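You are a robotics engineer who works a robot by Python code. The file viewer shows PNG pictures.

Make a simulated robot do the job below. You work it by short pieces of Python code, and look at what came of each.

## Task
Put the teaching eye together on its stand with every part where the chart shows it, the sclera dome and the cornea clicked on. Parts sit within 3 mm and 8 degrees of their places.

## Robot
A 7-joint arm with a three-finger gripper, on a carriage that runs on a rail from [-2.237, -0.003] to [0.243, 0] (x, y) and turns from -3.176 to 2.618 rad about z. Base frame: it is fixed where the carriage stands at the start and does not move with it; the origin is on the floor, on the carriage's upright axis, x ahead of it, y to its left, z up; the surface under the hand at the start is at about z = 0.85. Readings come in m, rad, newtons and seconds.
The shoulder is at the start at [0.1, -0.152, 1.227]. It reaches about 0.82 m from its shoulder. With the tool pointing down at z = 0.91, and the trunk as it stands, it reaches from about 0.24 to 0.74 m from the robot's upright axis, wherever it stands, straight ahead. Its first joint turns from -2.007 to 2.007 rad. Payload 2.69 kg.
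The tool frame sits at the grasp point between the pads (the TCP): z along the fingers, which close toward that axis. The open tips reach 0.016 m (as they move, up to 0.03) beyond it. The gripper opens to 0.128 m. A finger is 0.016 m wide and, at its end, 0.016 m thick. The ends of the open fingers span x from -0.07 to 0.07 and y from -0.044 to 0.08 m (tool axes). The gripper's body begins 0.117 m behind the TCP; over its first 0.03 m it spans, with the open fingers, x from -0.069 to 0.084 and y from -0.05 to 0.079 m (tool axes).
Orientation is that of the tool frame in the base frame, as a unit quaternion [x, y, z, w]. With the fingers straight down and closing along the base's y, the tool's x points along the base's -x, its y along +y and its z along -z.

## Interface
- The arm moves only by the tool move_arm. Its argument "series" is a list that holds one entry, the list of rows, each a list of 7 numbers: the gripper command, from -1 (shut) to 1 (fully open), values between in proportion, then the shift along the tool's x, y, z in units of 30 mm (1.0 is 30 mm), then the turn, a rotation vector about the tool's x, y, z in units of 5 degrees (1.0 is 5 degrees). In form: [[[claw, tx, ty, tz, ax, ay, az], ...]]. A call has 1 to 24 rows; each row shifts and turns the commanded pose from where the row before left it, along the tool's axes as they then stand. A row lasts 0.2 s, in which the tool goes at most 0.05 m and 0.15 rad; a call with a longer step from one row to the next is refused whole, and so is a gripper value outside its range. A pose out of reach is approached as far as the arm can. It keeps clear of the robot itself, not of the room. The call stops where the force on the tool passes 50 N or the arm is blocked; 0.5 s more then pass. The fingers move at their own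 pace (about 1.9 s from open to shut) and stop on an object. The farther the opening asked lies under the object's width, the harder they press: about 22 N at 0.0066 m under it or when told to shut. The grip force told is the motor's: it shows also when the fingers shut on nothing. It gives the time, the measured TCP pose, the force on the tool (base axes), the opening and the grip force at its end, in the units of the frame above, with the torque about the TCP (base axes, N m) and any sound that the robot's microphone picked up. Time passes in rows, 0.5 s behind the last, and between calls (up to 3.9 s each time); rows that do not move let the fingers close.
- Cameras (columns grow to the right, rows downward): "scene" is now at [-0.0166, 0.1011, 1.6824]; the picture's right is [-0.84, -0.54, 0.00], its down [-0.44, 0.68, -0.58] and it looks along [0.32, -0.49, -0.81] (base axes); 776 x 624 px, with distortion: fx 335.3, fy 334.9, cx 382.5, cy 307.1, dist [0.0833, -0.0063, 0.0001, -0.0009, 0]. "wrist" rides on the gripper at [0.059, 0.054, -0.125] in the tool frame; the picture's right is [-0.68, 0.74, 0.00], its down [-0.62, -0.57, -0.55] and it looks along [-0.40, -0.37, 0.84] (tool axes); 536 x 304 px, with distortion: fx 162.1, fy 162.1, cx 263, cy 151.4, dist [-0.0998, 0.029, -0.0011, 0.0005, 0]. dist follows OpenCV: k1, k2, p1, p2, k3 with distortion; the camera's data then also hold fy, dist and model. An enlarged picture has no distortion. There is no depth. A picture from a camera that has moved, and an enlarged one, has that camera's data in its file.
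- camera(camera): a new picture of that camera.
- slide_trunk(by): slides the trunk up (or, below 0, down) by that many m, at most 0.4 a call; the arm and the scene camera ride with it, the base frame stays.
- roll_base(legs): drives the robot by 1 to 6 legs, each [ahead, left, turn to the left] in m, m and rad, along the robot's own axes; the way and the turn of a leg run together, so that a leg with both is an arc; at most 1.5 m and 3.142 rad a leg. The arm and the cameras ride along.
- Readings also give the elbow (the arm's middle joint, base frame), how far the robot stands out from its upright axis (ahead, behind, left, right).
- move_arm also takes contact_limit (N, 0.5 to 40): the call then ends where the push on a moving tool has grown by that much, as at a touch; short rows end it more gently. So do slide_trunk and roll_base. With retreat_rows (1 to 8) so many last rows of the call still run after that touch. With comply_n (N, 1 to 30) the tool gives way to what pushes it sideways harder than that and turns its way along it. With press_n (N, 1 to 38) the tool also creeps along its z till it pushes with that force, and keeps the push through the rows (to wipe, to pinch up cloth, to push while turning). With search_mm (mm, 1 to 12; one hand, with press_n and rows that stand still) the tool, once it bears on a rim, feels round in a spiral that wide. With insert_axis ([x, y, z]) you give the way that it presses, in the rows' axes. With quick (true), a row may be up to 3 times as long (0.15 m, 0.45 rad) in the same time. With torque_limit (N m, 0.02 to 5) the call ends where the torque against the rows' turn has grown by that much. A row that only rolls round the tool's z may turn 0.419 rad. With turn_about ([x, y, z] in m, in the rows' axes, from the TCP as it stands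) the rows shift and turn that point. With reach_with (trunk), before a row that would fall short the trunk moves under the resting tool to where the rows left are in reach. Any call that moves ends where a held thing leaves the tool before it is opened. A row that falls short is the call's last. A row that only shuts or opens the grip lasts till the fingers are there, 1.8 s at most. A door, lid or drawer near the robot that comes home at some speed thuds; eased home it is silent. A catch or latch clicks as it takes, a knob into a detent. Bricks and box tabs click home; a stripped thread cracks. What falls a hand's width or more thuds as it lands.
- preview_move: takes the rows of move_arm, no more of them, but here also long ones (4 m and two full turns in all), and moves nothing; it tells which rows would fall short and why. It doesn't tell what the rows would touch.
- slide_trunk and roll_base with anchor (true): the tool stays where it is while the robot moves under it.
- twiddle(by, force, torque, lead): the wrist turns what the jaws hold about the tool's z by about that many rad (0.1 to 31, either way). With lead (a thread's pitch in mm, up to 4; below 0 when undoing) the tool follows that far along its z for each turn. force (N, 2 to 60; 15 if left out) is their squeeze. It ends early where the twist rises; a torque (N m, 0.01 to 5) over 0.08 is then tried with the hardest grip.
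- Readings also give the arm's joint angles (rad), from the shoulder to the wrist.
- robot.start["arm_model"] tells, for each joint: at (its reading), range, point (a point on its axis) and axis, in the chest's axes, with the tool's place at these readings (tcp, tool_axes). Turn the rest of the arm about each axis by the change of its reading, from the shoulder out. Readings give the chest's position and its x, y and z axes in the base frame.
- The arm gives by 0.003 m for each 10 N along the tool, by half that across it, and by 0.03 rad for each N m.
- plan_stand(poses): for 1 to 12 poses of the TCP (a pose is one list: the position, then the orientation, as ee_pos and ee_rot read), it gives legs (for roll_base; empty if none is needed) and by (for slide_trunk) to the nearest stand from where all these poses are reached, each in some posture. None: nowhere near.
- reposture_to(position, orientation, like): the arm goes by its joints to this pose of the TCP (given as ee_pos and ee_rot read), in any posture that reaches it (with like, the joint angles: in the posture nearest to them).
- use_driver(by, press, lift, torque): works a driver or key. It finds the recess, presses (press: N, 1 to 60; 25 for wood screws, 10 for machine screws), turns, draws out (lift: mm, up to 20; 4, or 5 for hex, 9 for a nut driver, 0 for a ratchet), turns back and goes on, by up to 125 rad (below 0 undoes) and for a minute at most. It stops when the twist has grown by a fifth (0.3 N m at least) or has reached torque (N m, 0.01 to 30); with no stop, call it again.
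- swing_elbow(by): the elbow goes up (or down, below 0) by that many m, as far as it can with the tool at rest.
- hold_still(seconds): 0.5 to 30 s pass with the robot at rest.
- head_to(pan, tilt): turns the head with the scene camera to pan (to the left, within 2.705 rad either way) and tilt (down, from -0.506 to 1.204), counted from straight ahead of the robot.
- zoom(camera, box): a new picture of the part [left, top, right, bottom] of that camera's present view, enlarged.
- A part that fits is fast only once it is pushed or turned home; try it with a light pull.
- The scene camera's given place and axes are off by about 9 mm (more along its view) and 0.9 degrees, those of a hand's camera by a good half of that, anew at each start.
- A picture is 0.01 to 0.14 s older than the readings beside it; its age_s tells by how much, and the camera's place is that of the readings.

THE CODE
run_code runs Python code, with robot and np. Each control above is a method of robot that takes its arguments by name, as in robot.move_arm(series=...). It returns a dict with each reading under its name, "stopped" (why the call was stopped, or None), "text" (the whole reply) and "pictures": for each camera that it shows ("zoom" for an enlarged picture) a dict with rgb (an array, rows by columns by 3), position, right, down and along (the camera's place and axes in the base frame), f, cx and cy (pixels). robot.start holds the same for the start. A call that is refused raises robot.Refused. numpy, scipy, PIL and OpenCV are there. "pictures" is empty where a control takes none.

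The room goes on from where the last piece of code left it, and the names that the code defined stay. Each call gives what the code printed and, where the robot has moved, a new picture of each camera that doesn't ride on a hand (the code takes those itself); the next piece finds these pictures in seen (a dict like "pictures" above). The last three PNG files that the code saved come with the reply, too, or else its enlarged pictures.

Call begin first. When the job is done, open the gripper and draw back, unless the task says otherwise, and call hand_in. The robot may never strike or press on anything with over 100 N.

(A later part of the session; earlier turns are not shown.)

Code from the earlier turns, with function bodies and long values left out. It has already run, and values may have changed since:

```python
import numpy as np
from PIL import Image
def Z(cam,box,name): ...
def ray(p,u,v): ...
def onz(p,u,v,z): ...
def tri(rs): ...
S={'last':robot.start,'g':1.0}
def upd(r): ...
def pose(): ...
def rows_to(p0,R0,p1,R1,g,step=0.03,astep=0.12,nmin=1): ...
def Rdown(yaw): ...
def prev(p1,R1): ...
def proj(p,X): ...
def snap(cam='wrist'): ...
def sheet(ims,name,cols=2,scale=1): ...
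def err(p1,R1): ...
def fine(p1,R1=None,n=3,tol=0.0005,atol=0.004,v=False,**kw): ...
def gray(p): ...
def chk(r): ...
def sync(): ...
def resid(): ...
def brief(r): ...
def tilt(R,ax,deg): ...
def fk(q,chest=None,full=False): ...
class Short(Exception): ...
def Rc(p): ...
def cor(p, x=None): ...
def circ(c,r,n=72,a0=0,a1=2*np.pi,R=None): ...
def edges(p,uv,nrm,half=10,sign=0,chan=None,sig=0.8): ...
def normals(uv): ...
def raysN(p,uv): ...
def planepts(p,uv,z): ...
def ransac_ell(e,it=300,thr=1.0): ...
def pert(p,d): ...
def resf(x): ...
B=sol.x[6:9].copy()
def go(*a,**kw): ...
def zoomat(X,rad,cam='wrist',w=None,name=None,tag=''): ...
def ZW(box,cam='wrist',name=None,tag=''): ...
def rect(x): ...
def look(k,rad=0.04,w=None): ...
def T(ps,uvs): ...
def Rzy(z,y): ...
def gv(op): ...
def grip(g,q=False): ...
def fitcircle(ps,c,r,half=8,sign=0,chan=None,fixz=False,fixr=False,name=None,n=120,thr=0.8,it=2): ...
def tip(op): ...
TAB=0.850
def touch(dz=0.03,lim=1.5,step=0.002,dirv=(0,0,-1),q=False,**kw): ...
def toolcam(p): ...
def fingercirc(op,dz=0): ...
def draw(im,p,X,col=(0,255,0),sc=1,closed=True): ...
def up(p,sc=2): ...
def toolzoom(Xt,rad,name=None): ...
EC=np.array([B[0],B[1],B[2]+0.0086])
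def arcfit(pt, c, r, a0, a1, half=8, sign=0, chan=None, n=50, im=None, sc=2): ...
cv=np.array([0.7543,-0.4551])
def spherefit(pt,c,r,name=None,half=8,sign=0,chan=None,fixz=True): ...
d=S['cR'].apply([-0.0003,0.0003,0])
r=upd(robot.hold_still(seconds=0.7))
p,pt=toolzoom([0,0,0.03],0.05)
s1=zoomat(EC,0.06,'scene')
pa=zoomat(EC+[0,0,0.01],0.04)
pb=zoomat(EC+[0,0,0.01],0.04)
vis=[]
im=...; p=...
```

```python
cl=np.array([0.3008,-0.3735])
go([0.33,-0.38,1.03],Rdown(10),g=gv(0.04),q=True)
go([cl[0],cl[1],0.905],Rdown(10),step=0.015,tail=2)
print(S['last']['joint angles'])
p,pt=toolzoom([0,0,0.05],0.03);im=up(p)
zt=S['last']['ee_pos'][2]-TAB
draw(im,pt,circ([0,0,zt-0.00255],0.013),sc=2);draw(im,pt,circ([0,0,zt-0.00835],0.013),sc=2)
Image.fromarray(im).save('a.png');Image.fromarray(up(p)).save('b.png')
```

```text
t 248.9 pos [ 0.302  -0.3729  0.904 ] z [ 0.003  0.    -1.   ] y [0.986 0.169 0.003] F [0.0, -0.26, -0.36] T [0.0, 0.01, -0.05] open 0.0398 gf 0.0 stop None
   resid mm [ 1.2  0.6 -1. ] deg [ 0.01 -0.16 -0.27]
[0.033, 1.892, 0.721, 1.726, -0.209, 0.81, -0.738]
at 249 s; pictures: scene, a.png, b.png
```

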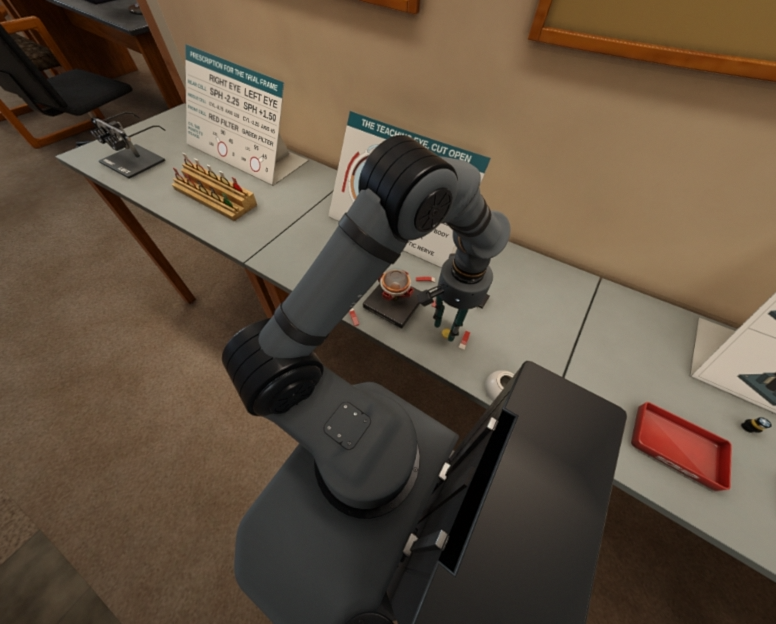

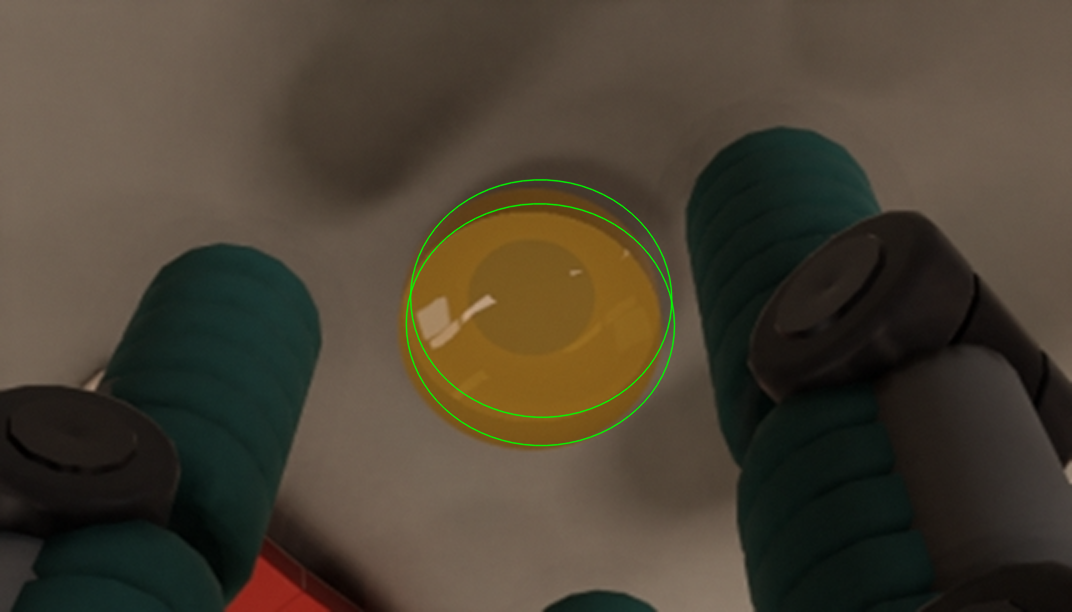

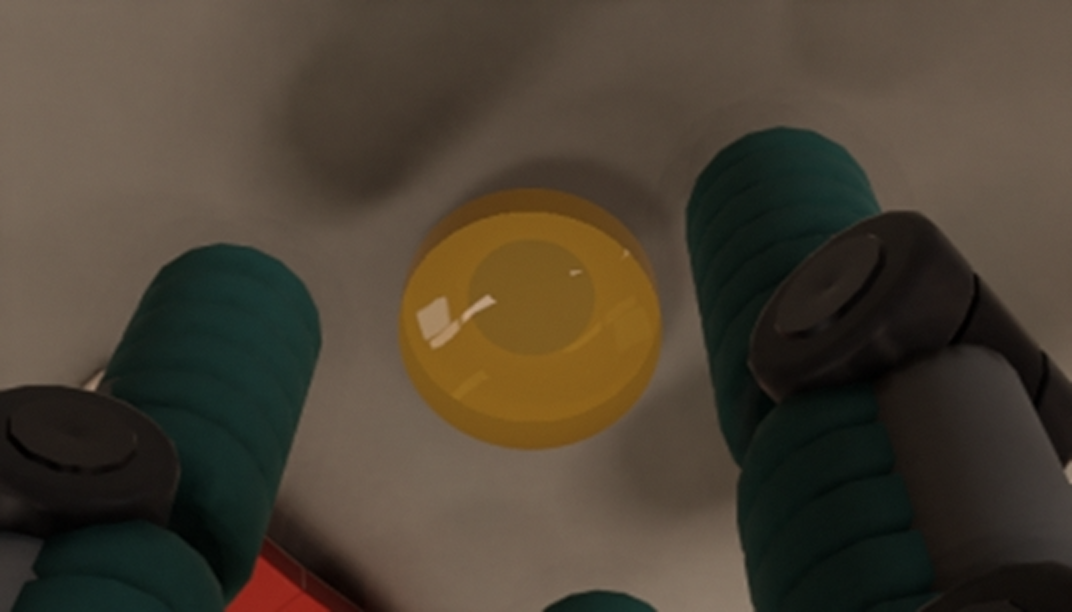

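```python
grip(gv(0.035),q=True)
r=touch(S['cp'][2]-0.8838,2.5,0.004)
grip(gv(0.0225)); r=upd(robot.hold_still(seconds=0.5));brief(r)
def lensview(name):
    p,pt=toolzoom([0,0,0.03],0.025);im=up(p)
    zt=LZ
    draw(im,pt,circ([0,0,zt-0.00255],0.0128),sc=2);draw(im,pt,circ([0,0,zt-0.00835],0.0128),sc=2)
    return np.vstack([up(p),im])
LZ=r['ee_pos'][2]-TAB;print(LZ)
i1=lensview('')
go(S['cp']+[0,0,0.015],step=0.004,tail=2)
i2=lensview('');sheet([i1,i2],'a.png',scale=0.75)
```

```text
t 251.3 pos [ 0.3011 -0.3726  0.8837] z [ 0.003  0.    -1.   ] y [0.986 0.169 0.003] F [-0.2, 0.0, -1.1] T [0.02, -0.02, -0.02] open 0.0347 gf 0.1 stop None
   resid mm [-0.   0.8 -0.1] deg [ 0.01 -0.12 -0.2 ]
t 252.0 pos [ 0.301  -0.3727  0.8836] z [ 0.003  0.    -1.   ] y [0.986 0.169 0.003] F [0.32, 0.03, 0.1] T [0.0, 0.02, 0.01] open 0.0254 gf 8.1 stop None
t 252.5 pos [ 0.301  -0.3727  0.8836] z [ 0.003  0.    -1.   ] y [0.986 0.169 0.003] F [-0.42, -0.14, 0.27] T [0.02, 0.02, -0.02] open 0.0254 gf 8.1 stop None
0.033600000000000074
t 253.8 pos [ 0.3012 -0.3724  0.8981] z [ 0.003  0.    -1.   ] y [0.986 0.169 0.003] F [0.18, 0.29, 0.08] T [-0.02, -0.02, 0.0] open 0.0254 gf 8.1 stop None
   resid mm [ 0.1  1.  -0.7] deg [ 0.01 -0.12 -0.2 ]
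at 254 s; pictures: scene, a.png
```

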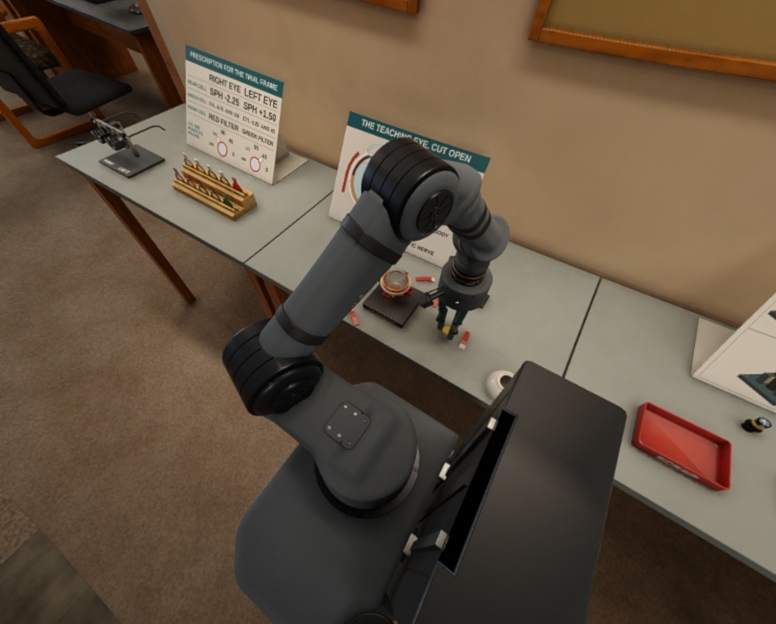

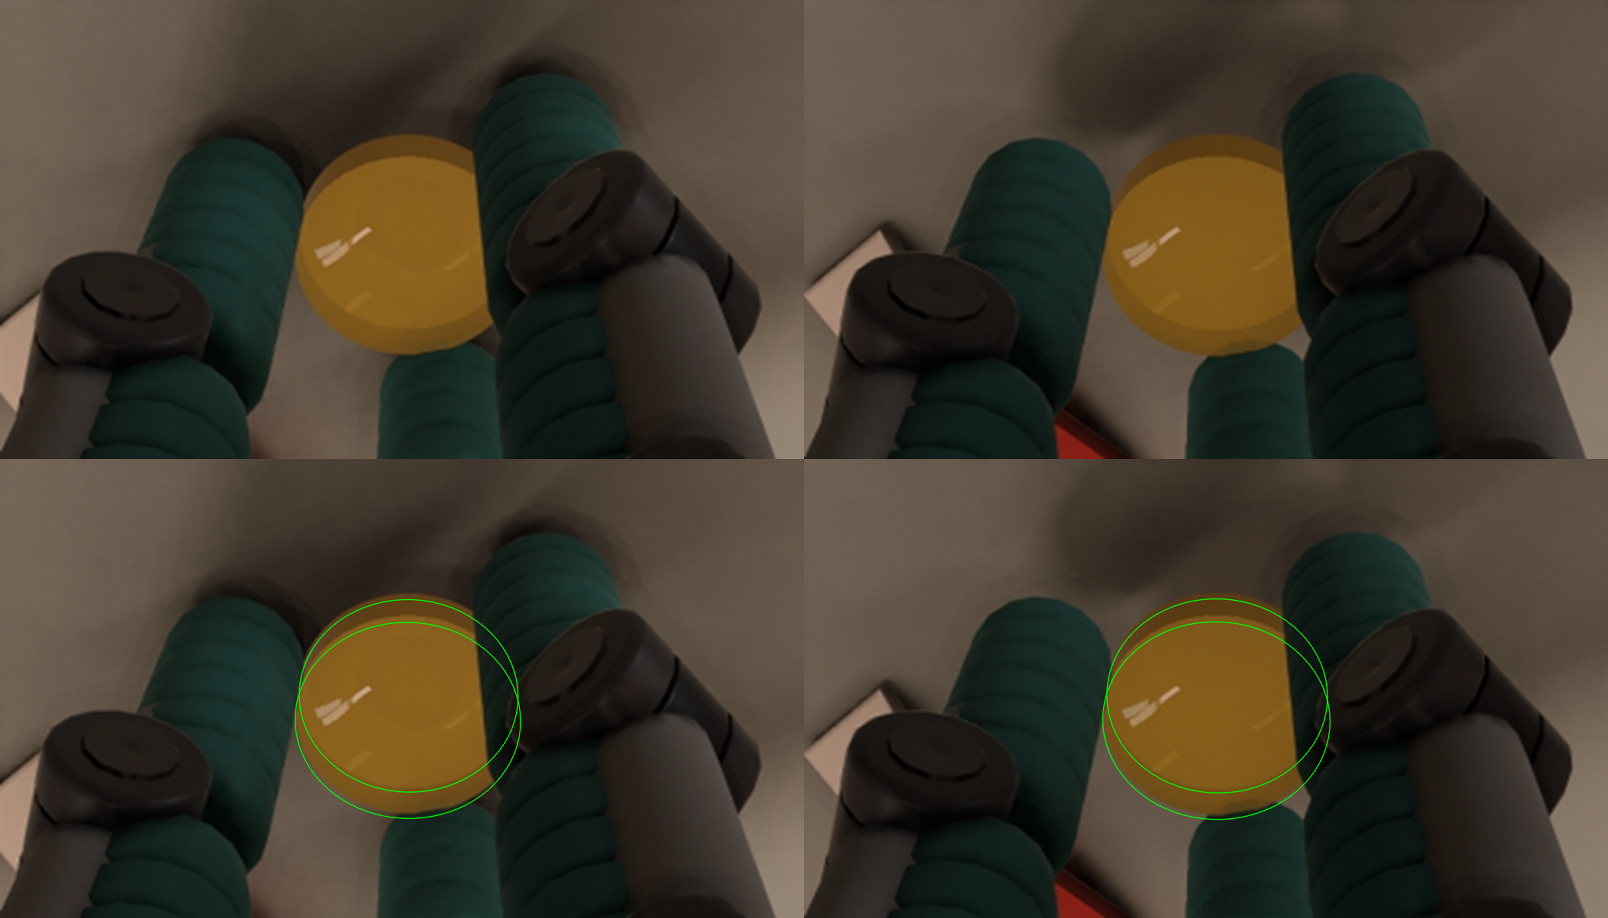

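```python
go([cl[0],cl[1],1.03],Rdown(10),step=0.015,q=True)
go([B[0],B[1]-0.0002,1.03],Rdown(20),step=0.015,q=True,tail=1)
go([B[0],B[1]-0.0002,1.007],Rdown(20),step=0.005,tail=2)
p,pt=toolzoom([0,0,0.05],0.035);im=up(p)
zt=S['last']['ee_pos'][2]
arcfit(pt,[0,0,zt-EC[2]],0.0308,5,65,sign=1,chan=[1,.3,-1],im=im)
draw(im,pt,circ([0,0,zt-EC[2]-0.0191],0.0136),(255,0,0),sc=2)
sheet([up(p),im],'a.png',cols=1)
```

```text
t 260.4 pos [ 0.4632 -0.3832  1.007 ] z [-0.002 -0.003 -1.   ] y [ 0.94   0.341 -0.003] F [0.6, -0.25, -0.34] T [-0.02, 0.0, -0.02] open 0.0254 gf 8.1 stop None
   resid mm [-0.4  0.2  0. ] deg [-0.19  0.13 -0.05]
arc centre mm [-0.81  0.08] med res 0.03
at 260 s; pictures: scene, a.png
```

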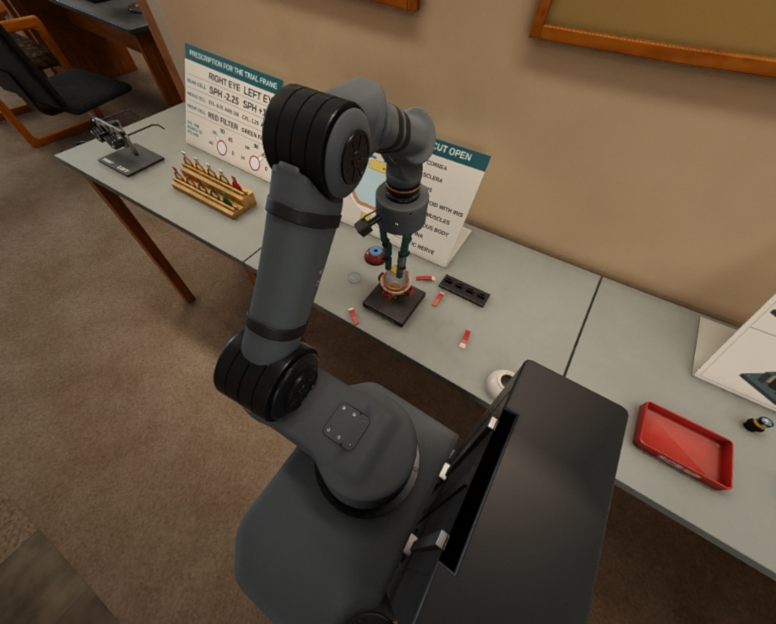

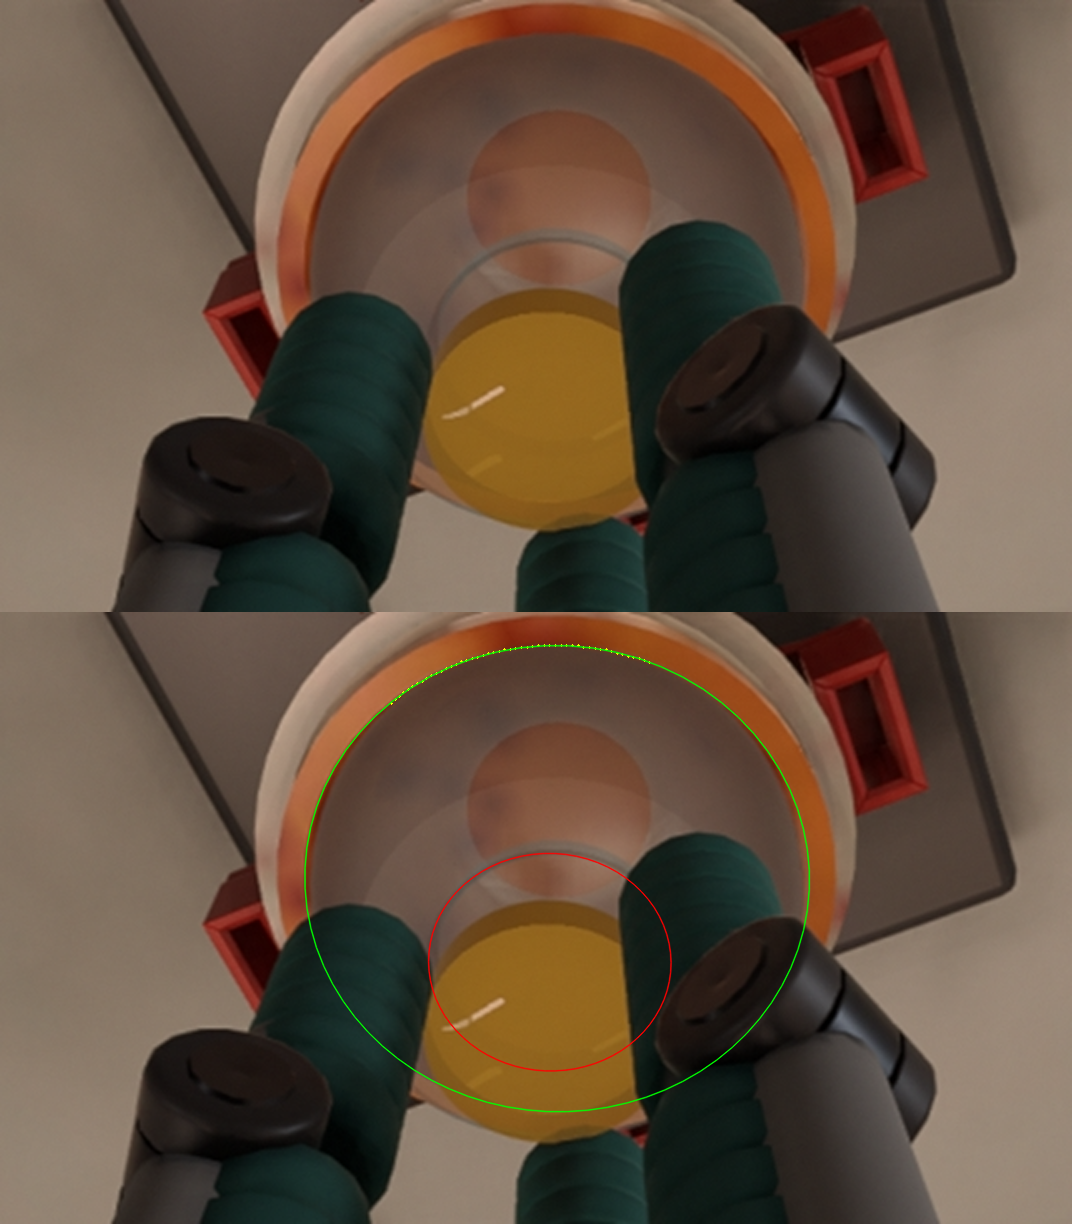

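```python
d=S['cR'].apply([-0.0005,0.0003,0])
go(np.r_[S['cp'][:2]+d[:2],1.001],step=0.002,tail=1)
r=touch(0.009,1.5,0.001)
r=upd(robot.hold_still(seconds=0.7));brief(r)
p,pt=toolzoom([0,0,0.04],0.035);s1=zoomat(EC,0.06,'scene');sheet([up(p,1.45),s1],'a.png')
```

```text
t 261.5 pos [ 0.4633 -0.3822  1.0015] z [-0.001 -0.002 -1.   ] y [ 0.94   0.341 -0.002] F [0.4, -0.1, 0.8] T [-0.02, 0.01, 0.0] open 0.0254 gf 7.6 stop None
   resid mm [-0.7  1.5  0.5] deg [-0.05  0.03 -0.04]
t 264.0 pos [ 0.4643 -0.3829  0.9924] z [-0.002 -0.003 -1.   ] y [ 0.94   0.341 -0.003] F [0.2, 0.7, 0.3] T [0.03, -0.04, -0.04] open 0.0254 gf 8.4 stop stopped in row 10: the force on the tool changed by as much as was asked; the commanded pose now lies on the row's line, as far along as the tool got
   | stopped in row 10: the force on the tool changed by as much as was asked; the commanded pose now lies on the row's line, as far along as the tool got
   resid mm [0.5 0.4 0.3] deg [-0.13  0.09 -0.03]
   (synced)
t 264.7 pos [ 0.4643 -0.3829  0.9923] z [-0.002 -0.003 -1.   ] y [ 0.94   0.341 -0.003] F [0.02, 0.65, 0.22] T [0.01, -0.01, -0.01] open 0.0254 gf 8.4 stop None
at 265 s; pictures: scene, a.png
```

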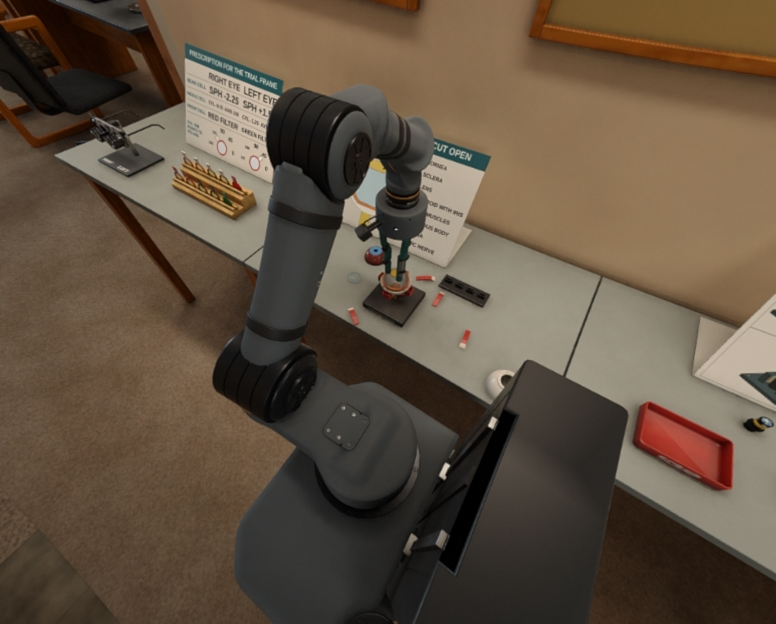

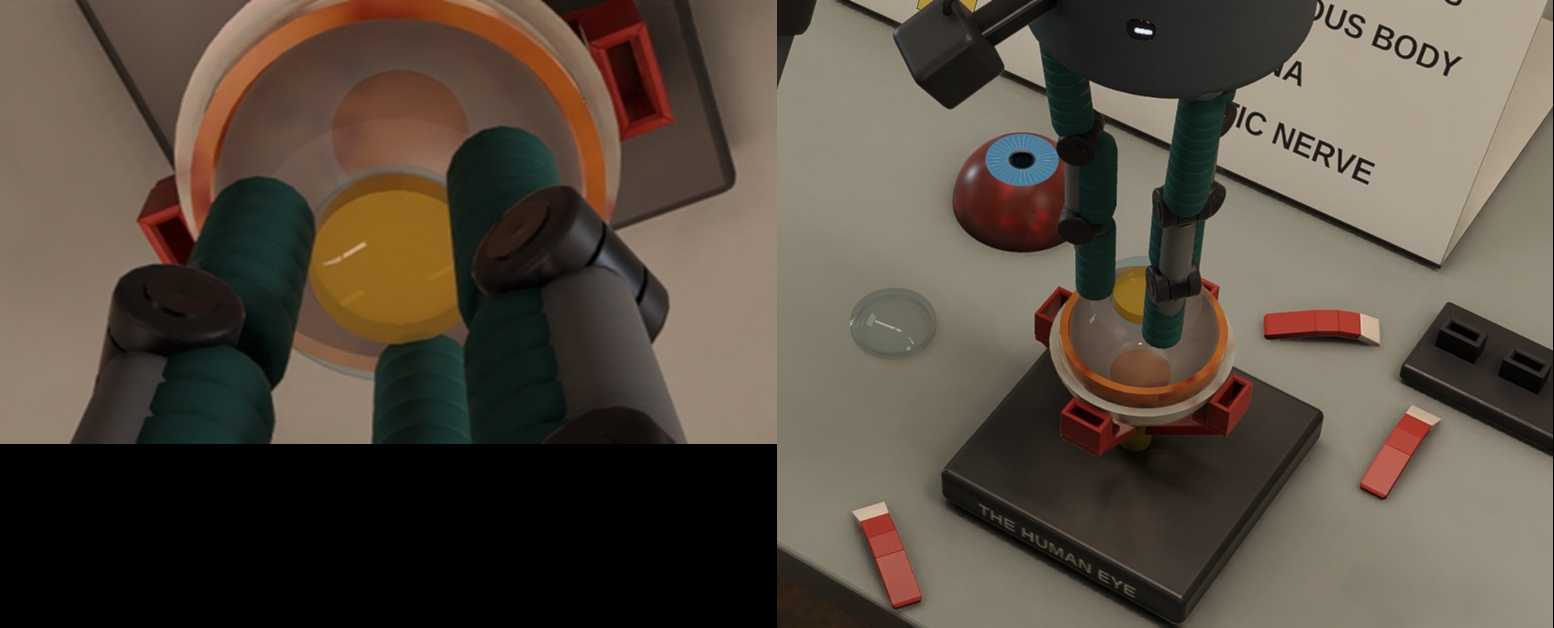

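```python
go(S['cp']+[0,0,0.0007],q=True)
grip(gv(0.036))
go(np.r_[S['cp'][:2],1.04],step=0.008,q=True,tail=1)
grip(gv(0.09),q=True)
pa=zoomat(EC+[0,0,0.01],0.045)
go([B[0],B[1],1.04],Rdown(110),q=True,tail=1)
pb=zoomat(EC+[0,0,0.01],0.045)
vis=[]
for p in (pa,pb):
    im=up(p);draw(im,p,circ(EC+[0,0,0.0225],0.013),sc=2);draw(im,p,circ(B,0.0379),sc=2);vis+=[up(p),im]
sheet(vis,'a.png',cols=2,scale=0.75)
s1=zoomat(EC,0.06,'scene',name='b.png')
```

```text
t 266.2 pos [ 0.4634 -0.3835  0.9957] z [-0.002 -0.003 -1.   ] y [ 0.94   0.341 -0.003] F [-0.04, -0.04, 0.02] T [-0.01, 0.01, 0.0] open 0.0358 gf 0.1 stop None
at 272 s; pictures: scene, a.png, b.png
```

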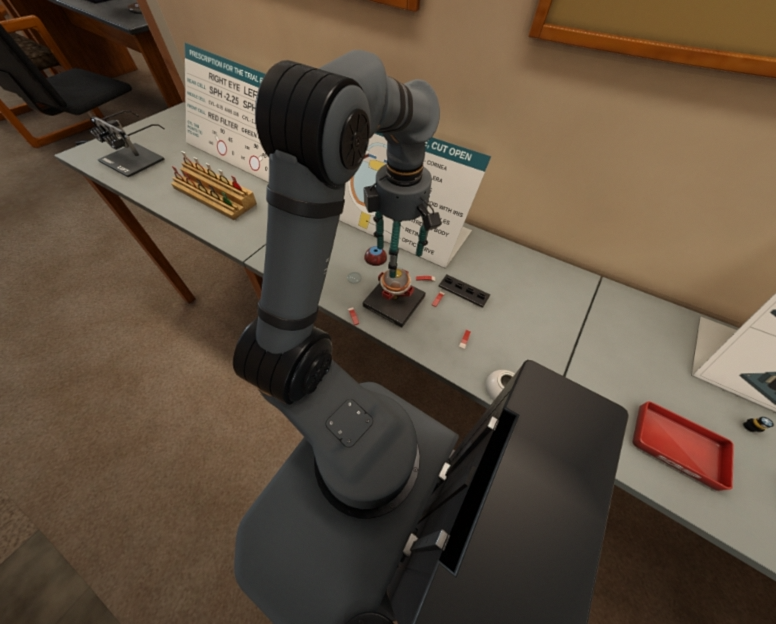

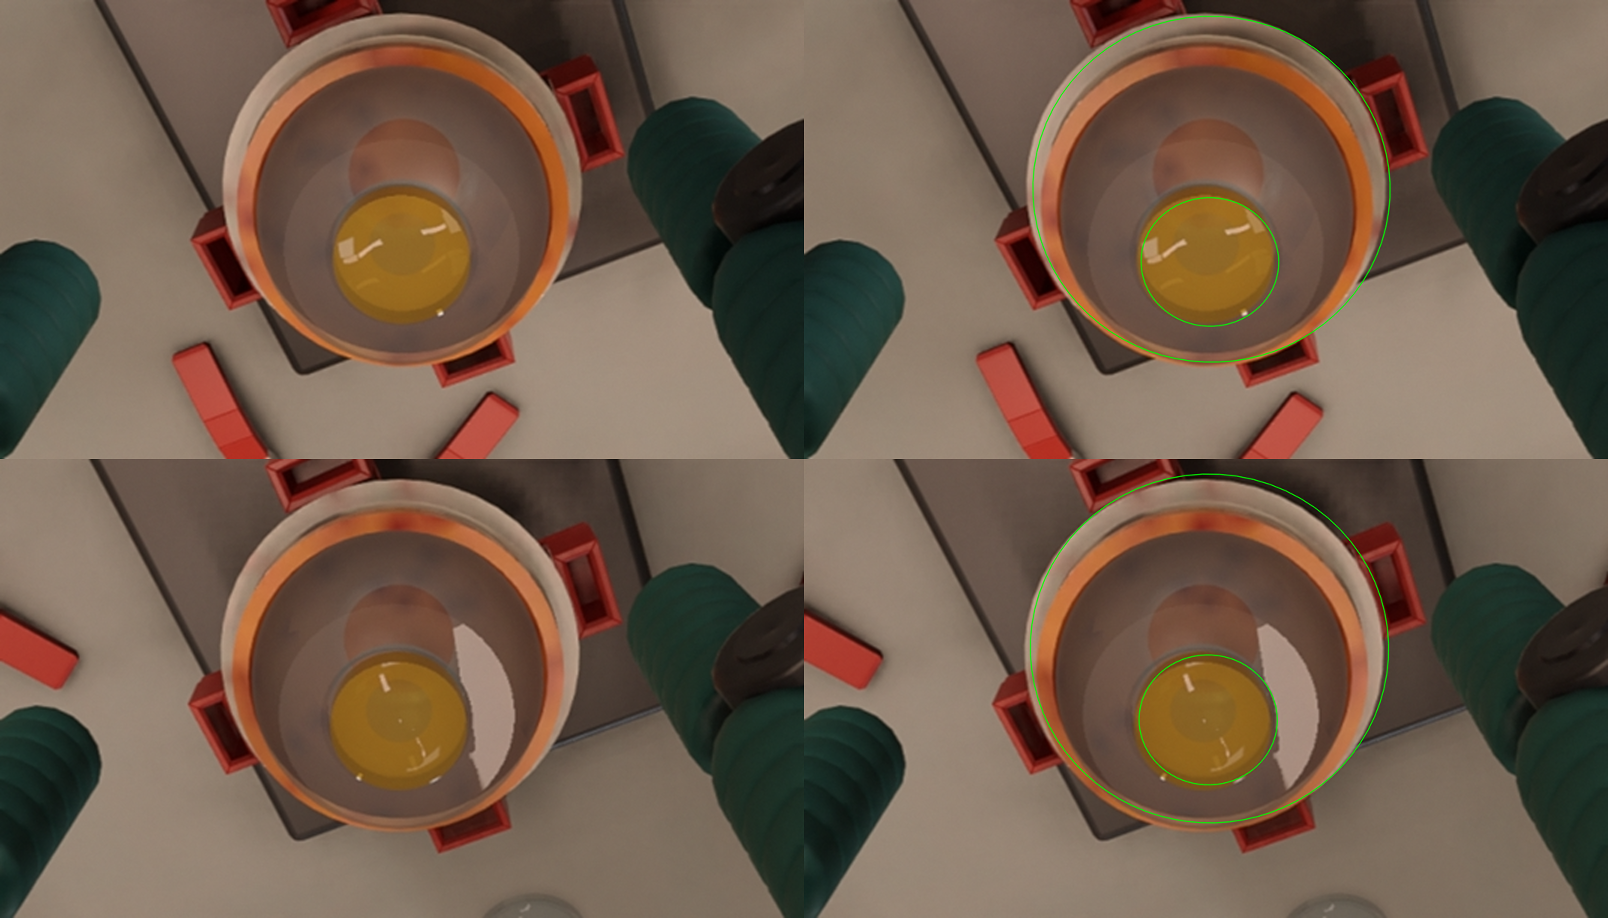

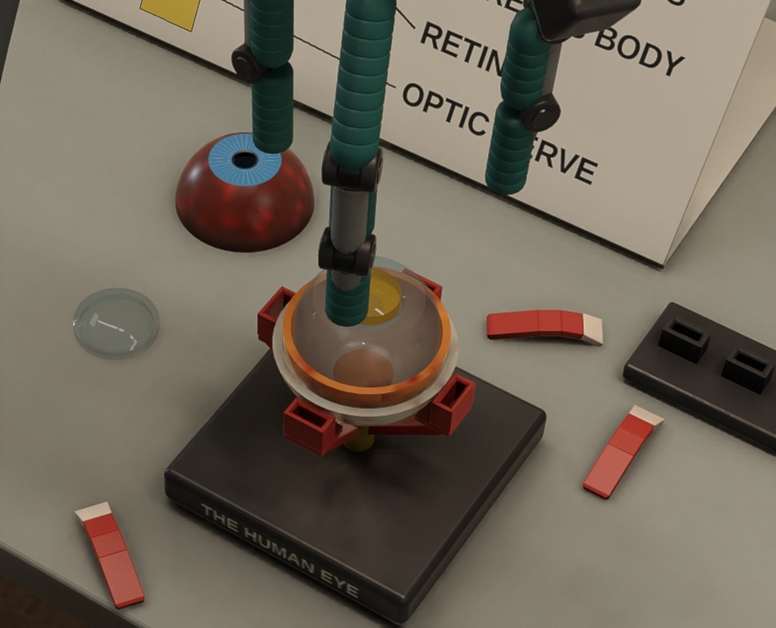

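```python
cc=np.array([0.5955,-0.4918])
go([0.56,-0.44,1.04],Rdown(90),g=gv(0.082),q=True)
go([cc[0],cc[1],0.96],Rdown(90),step=0.02,q=True)
go([cc[0],cc[1],0.915],Rdown(90),step=0.01,tail=2)
p,pt=toolzoom([0,0,0.045],0.045)
c_,_,_=fitcircle([pt],[0,0,S['last']['ee_pos'][2]-0.8786],0.0175,half=10,sign=-1,chan=[0,0,1],fixr=True,name='a.png');
```

```text
t 276.8 pos [ 0.596  -0.491   0.9159] z [ 0.002  0.002 -1.   ] y [-0.004  1.     0.002] F [0.08, 0.06, -0.38] T [0.05, -0.01, -0.02] open 0.0815 gf 0.1 stop None
   resid mm [0.5 0.8 0.9] deg [ 0.11 -0.11  0.23]
c [ 0.0001 -0.0008  0.0377] r 0.0175 rms 0.03 [113]
at 277 s; pictures: scene, a.png
```

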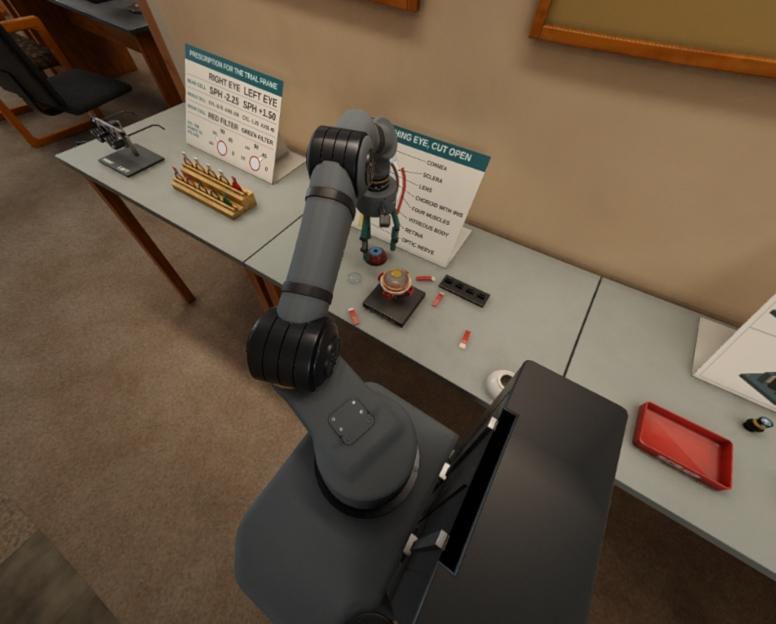

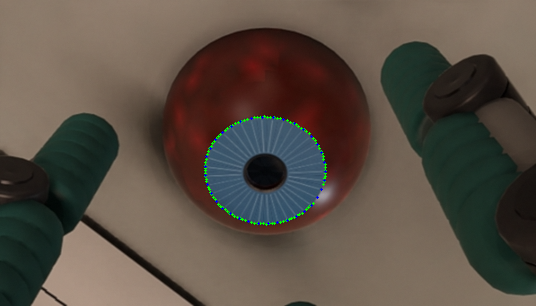

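```python
def iris(z0,name=None):
    p,pt=toolzoom([0,0,z0+0.01],0.045)
    c_,_,_=fitcircle([pt],[0,0,z0],0.0175,half=10,sign=-1,chan=[0,0,1],fixr=True,name=name);return c_
grip(gv(0.076),q=True)
r=touch(S['cp'][2]-0.880,2.5,0.004)
c_=iris(0.002)
```

```text
t 279.8 pos [ 0.5942 -0.4921  0.8792] z [ 0.002  0.002 -1.   ] y [-0.004  1.     0.002] F [-0.6, -0.9, -0.5] T [0.0, 0.0, -0.03] open 0.0755 gf 0.0 stop None
   resid mm [-1.4 -0.5 -0.8] deg [ 0.09 -0.09  0.17]
c [-0.0004 -0.0004  0.0025] r 0.0175 rms 0.04 [112]
at 280 s; pictures: scene, 515_zoom.png
```

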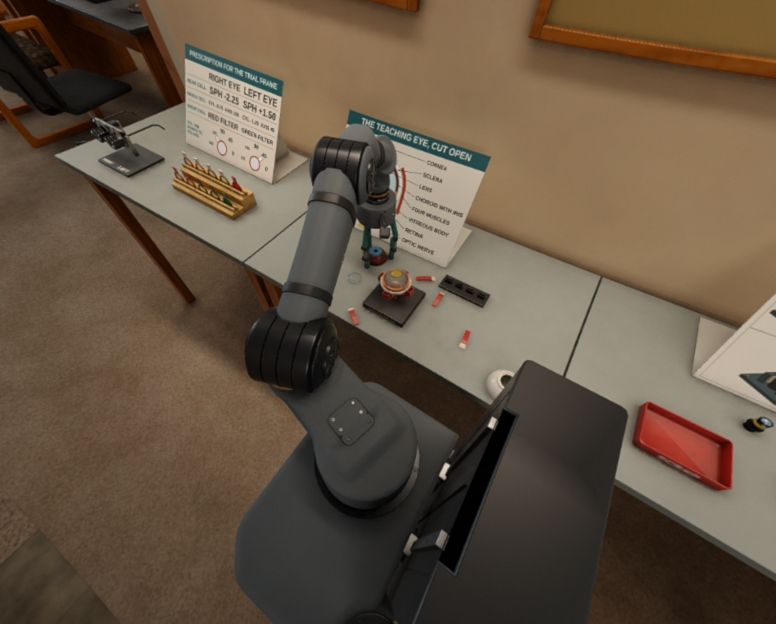

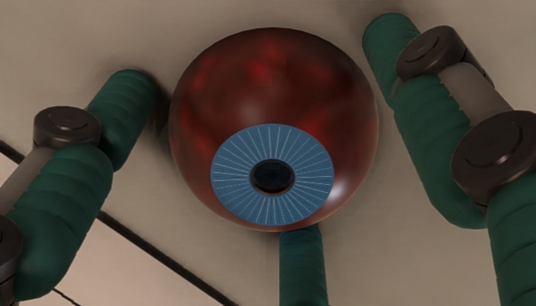

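```python
go(S['cp']+[0,0,-0.0006],q=True)
grip(gv(0.0635)); r=upd(robot.hold_still(seconds=0.5));brief(r)
c_=iris(0.002)
go(S['cp']+[0,0,0.015],step=0.004,tail=2)
c_=iris(0.002,'a.png')
r=upd(robot.hold_still(seconds=2));c_=iris(0.002,'a.png')
```

```text
t 281.4 pos [ 0.5942 -0.4921  0.8795] z [ 0.002  0.    -1.   ] y [-0.004  1.    -0.   ] F [-0.22, 0.14, -0.04] T [0.02, 0.0, 0.01] open 0.0672 gf 10.3 stop None
t 281.9 pos [ 0.5942 -0.4921  0.8795] z [ 0.002  0.    -1.   ] y [-0.004  1.    -0.   ] F [0.33, 0.17, -0.07] T [0.02, -0.02, 0.0] open 0.0672 gf 9.9 stop None
c [ 0.0003 -0.      0.0028] r 0.0175 rms 0.05 [112]
t 283.2 pos [ 0.5955 -0.4926  0.8946] z [ 0.002  0.    -1.   ] y [-0.004  1.    -0.   ] F [-0.53, 0.28, 0.27] T [0.01, -0.02, -0.01] open 0.0672 gf 9.8 stop None
   resid mm [ 0.2 -0.9  0.2] deg [-0.02 -0.06  0.13]
c [ 0.0003 -0.      0.0029] r 0.0175 rms 0.05 [112]
c [ 0.0003 -0.      0.0029] r 0.0175 rms 0.06 [111]
at 285 s; pictures: scene, a.png
```

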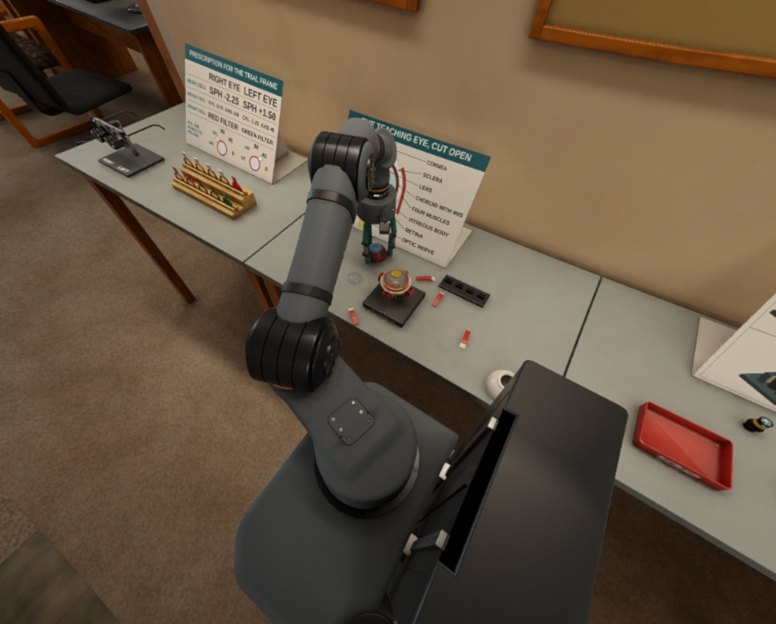

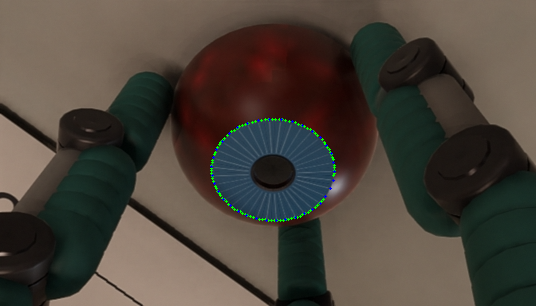

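```python
go([cc[0],cc[1],1.04],step=0.012,q=True)
go([B[0],B[1],1.04],Rdown(90),step=0.015,q=True,tail=1)
go([B[0],B[1],1.0],Rdown(90),step=0.005,tail=2)
def bowlcheck(a0=0,a1=80,name='a.png',zc=0.045):
    p,pt=toolzoom([0,0,zc],0.05);im=up(p)
    x=arcfit(pt,[0,0,S['last']['ee_pos'][2]-B[2]],0.0379,a0,a1,sign=-1,chan=[.3,1,1],im=im)
    Image.fromarray(im).save(name);return x
x=bowlcheck();c_=iris(0.0029)
```

```text
t 293.2 pos [ 0.4639 -0.3835  0.9996] z [ 0.     0.002 -1.   ] y [0.004 1.    0.002] F [-0.37, 0.16, -0.46] T [0.01, 0.0, -0.02] open 0.0672 gf 10.2 stop None
   resid mm [ 0.3 -0.3 -0.4] deg [ 0.11 -0.   -0.23]
arc centre mm [ 0.74 -0.77] med res 0.03
c [ 0.0002 -0.0001  0.0031] r 0.0175 rms 0.12 [102]
at 293 s; pictures: scene, a.png
```

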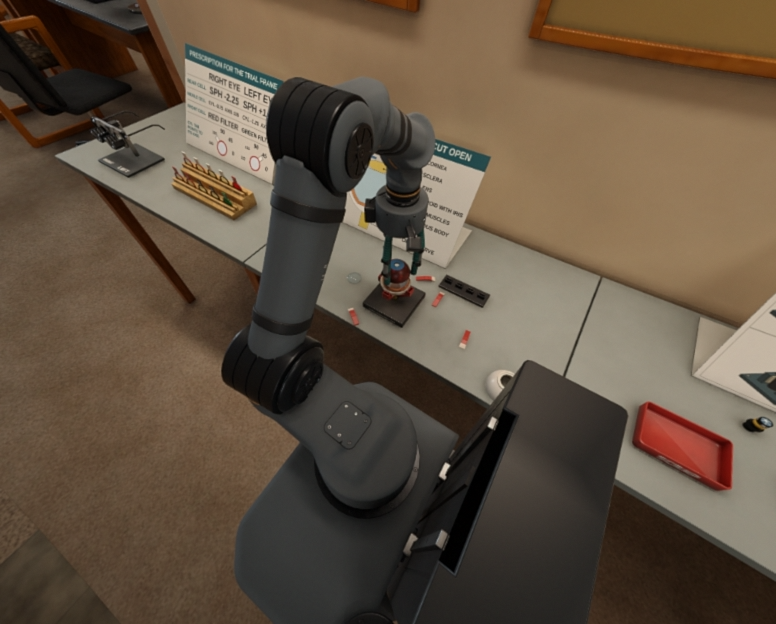

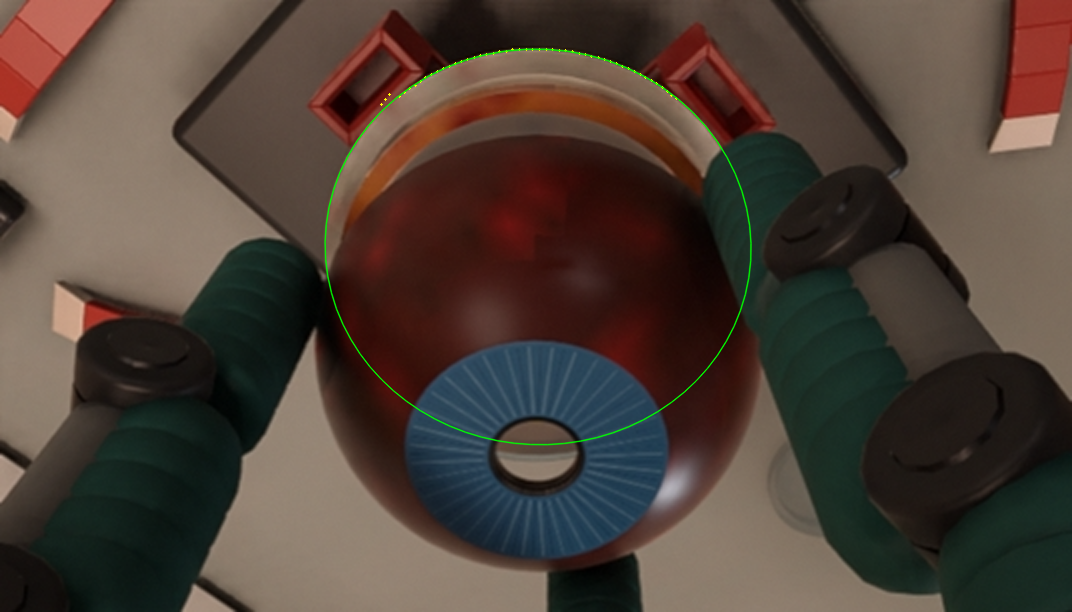

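```python
d=S['cR'].apply([0.0005,-0.0006,0])
go(np.r_[S['cp'][:2]+d[:2],0.986],step=0.003,tail=2)
x=bowlcheck(5,80,zc=0.035)
```

```text
t 294.7 pos [ 0.4619 -0.3837  0.9857] z [ 0.     0.002 -1.   ] y [0.004 1.    0.002] F [0.18, 0.1, -0.11] T [-0.01, 0.01, -0.04] open 0.0672 gf 10.5 stop None
   resid mm [-1.3  0.2 -0.3] deg [ 0.09 -0.   -0.17]
arc centre mm [-1.02 -0.47] med res 0.04
at 295 s; pictures: scene, a.png
```

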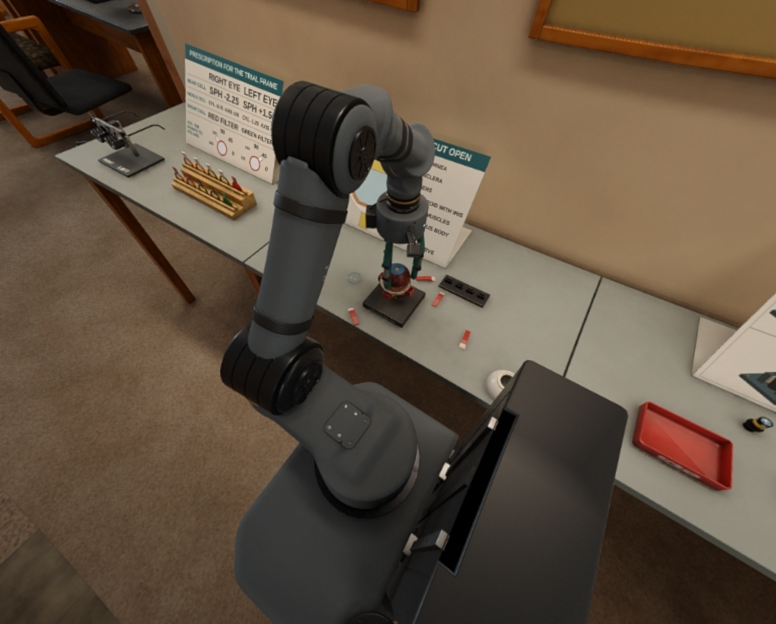

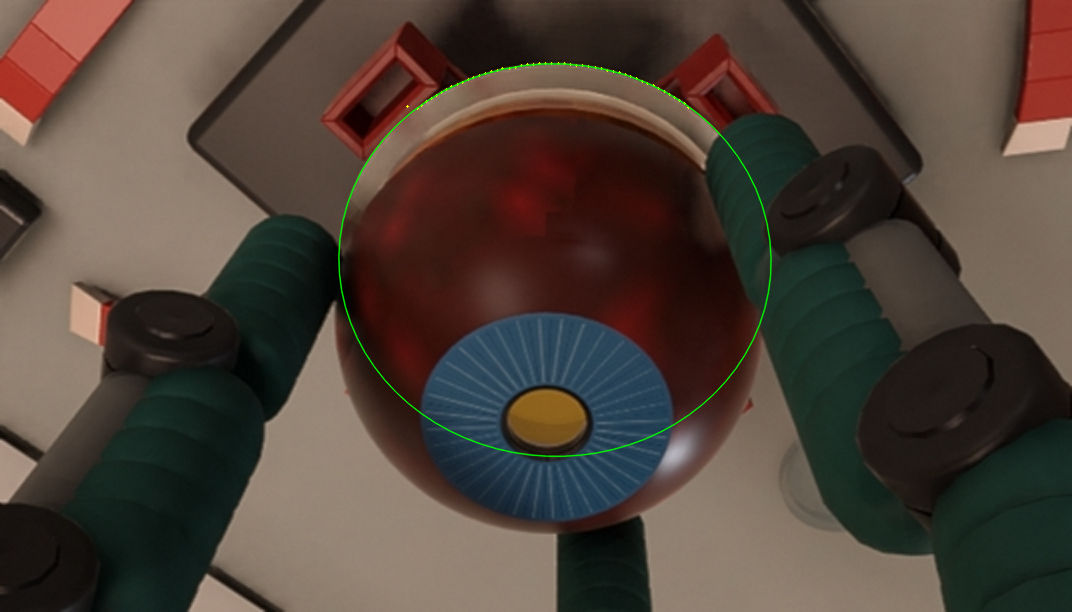

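```python
d=S['cR'].apply([-0.0006,-0.0001,0])
go(np.r_[S['cp'][:2]+d[:2],0.982],step=0.002,tail=1,q=True)
r=touch(0.010,2.0,0.001)
r=upd(robot.hold_still(seconds=0.7));brief(r)
x=bowlcheck(5,80,zc=0.03);c_=iris(0.0029);s1=zoomat(EC,0.06,'scene',name='b.png')
```

```text
t 297.8 pos [ 0.4639 -0.3827  0.9768] z [ 0.     0.002 -1.   ] y [0.004 1.    0.002] F [-0.5, 0.2, -0.3] T [0.03, 0.02, 0.01] open 0.0672 gf 10.1 stop stopped in row 9: the force on the tool changed by as much as was asked; the commanded pose now lies on the row's line, as far along as the tool got
   | stopped in row 9: the force on the tool changed by as much as was asked; the commanded pose now lies on the row's line, as far along as the tool got
   resid mm [0.6 1.2 4.8] deg [ 0.05 -0.   -0.1 ]
   (synced)
t 298.5 pos [ 0.4639 -0.3827  0.9768] z [ 0.     0.002 -1.   ] y [0.004 1.    0.002] F [0.3, -0.37, 0.29] T [-0.01, -0.02, -0.03] open 0.0672 gf 10.2 stop None
arc centre mm [-0.06 -0.09] med res 0.03
c [ 0.0002 -0.0001  0.0029] r 0.0175 rms 0.06 [99]
at 298 s; pictures: scene, a.png, b.png
```

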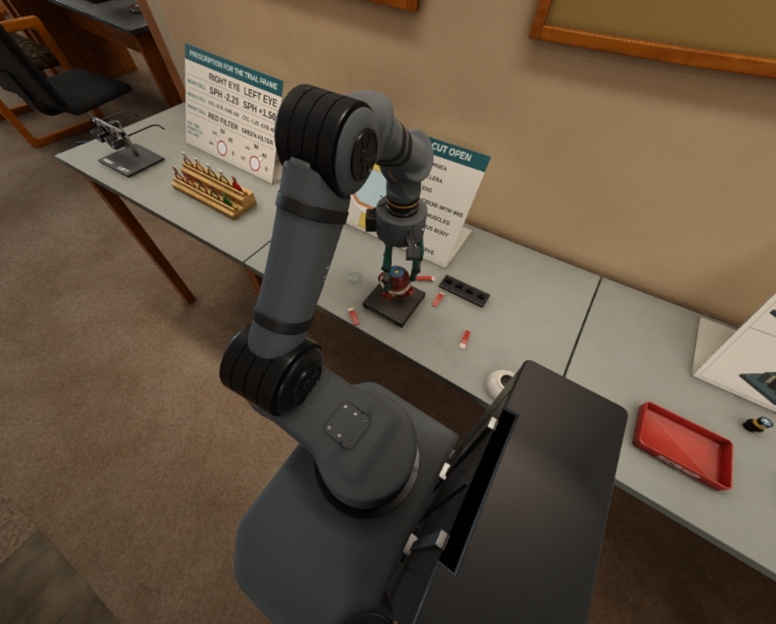

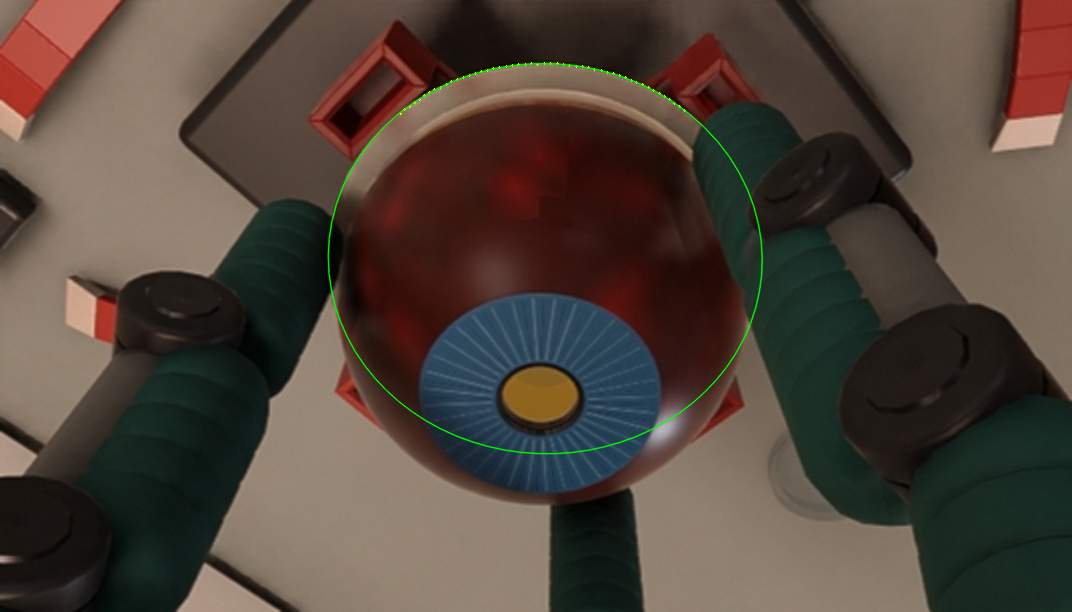

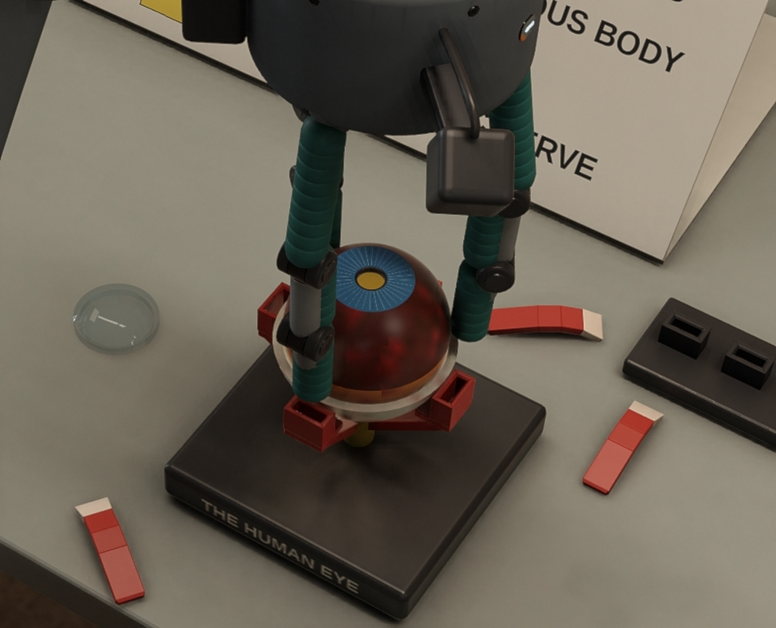

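```python
grip(gv(0.088))
go(np.r_[S['cp'][:2],1.03],step=0.008,q=True,tail=1)
pa=zoomat(EC+[0,0,0.01],0.055)
go([B[0],B[1],1.03],Rdown(0),q=True,tail=1)
pb=zoomat(EC+[0,0,0.01],0.055)
fitcircle([pa,pb],EC+[0,0,0.0286],0.0175,half=8,sign=-1,chan=[0,0,1],fixr=True,name='a.png');
prev([0.135,-0.313,1.03],Rdown(0))
```

```text
t 299.4 pos [ 0.4639 -0.3827  0.9768] z [ 0.     0.002 -1.   ] y [0.004 1.    0.002] F [0.32, -0.07, 0.16] T [-0.01, 0.0, 0.02] open 0.0887 gf 0.1 stop None
c [ 0.463  -0.3814  0.9752] r 0.0175 rms 0.33 [113, 120]
every row is in reach
at 304 s; pictures: scene, a.png
```

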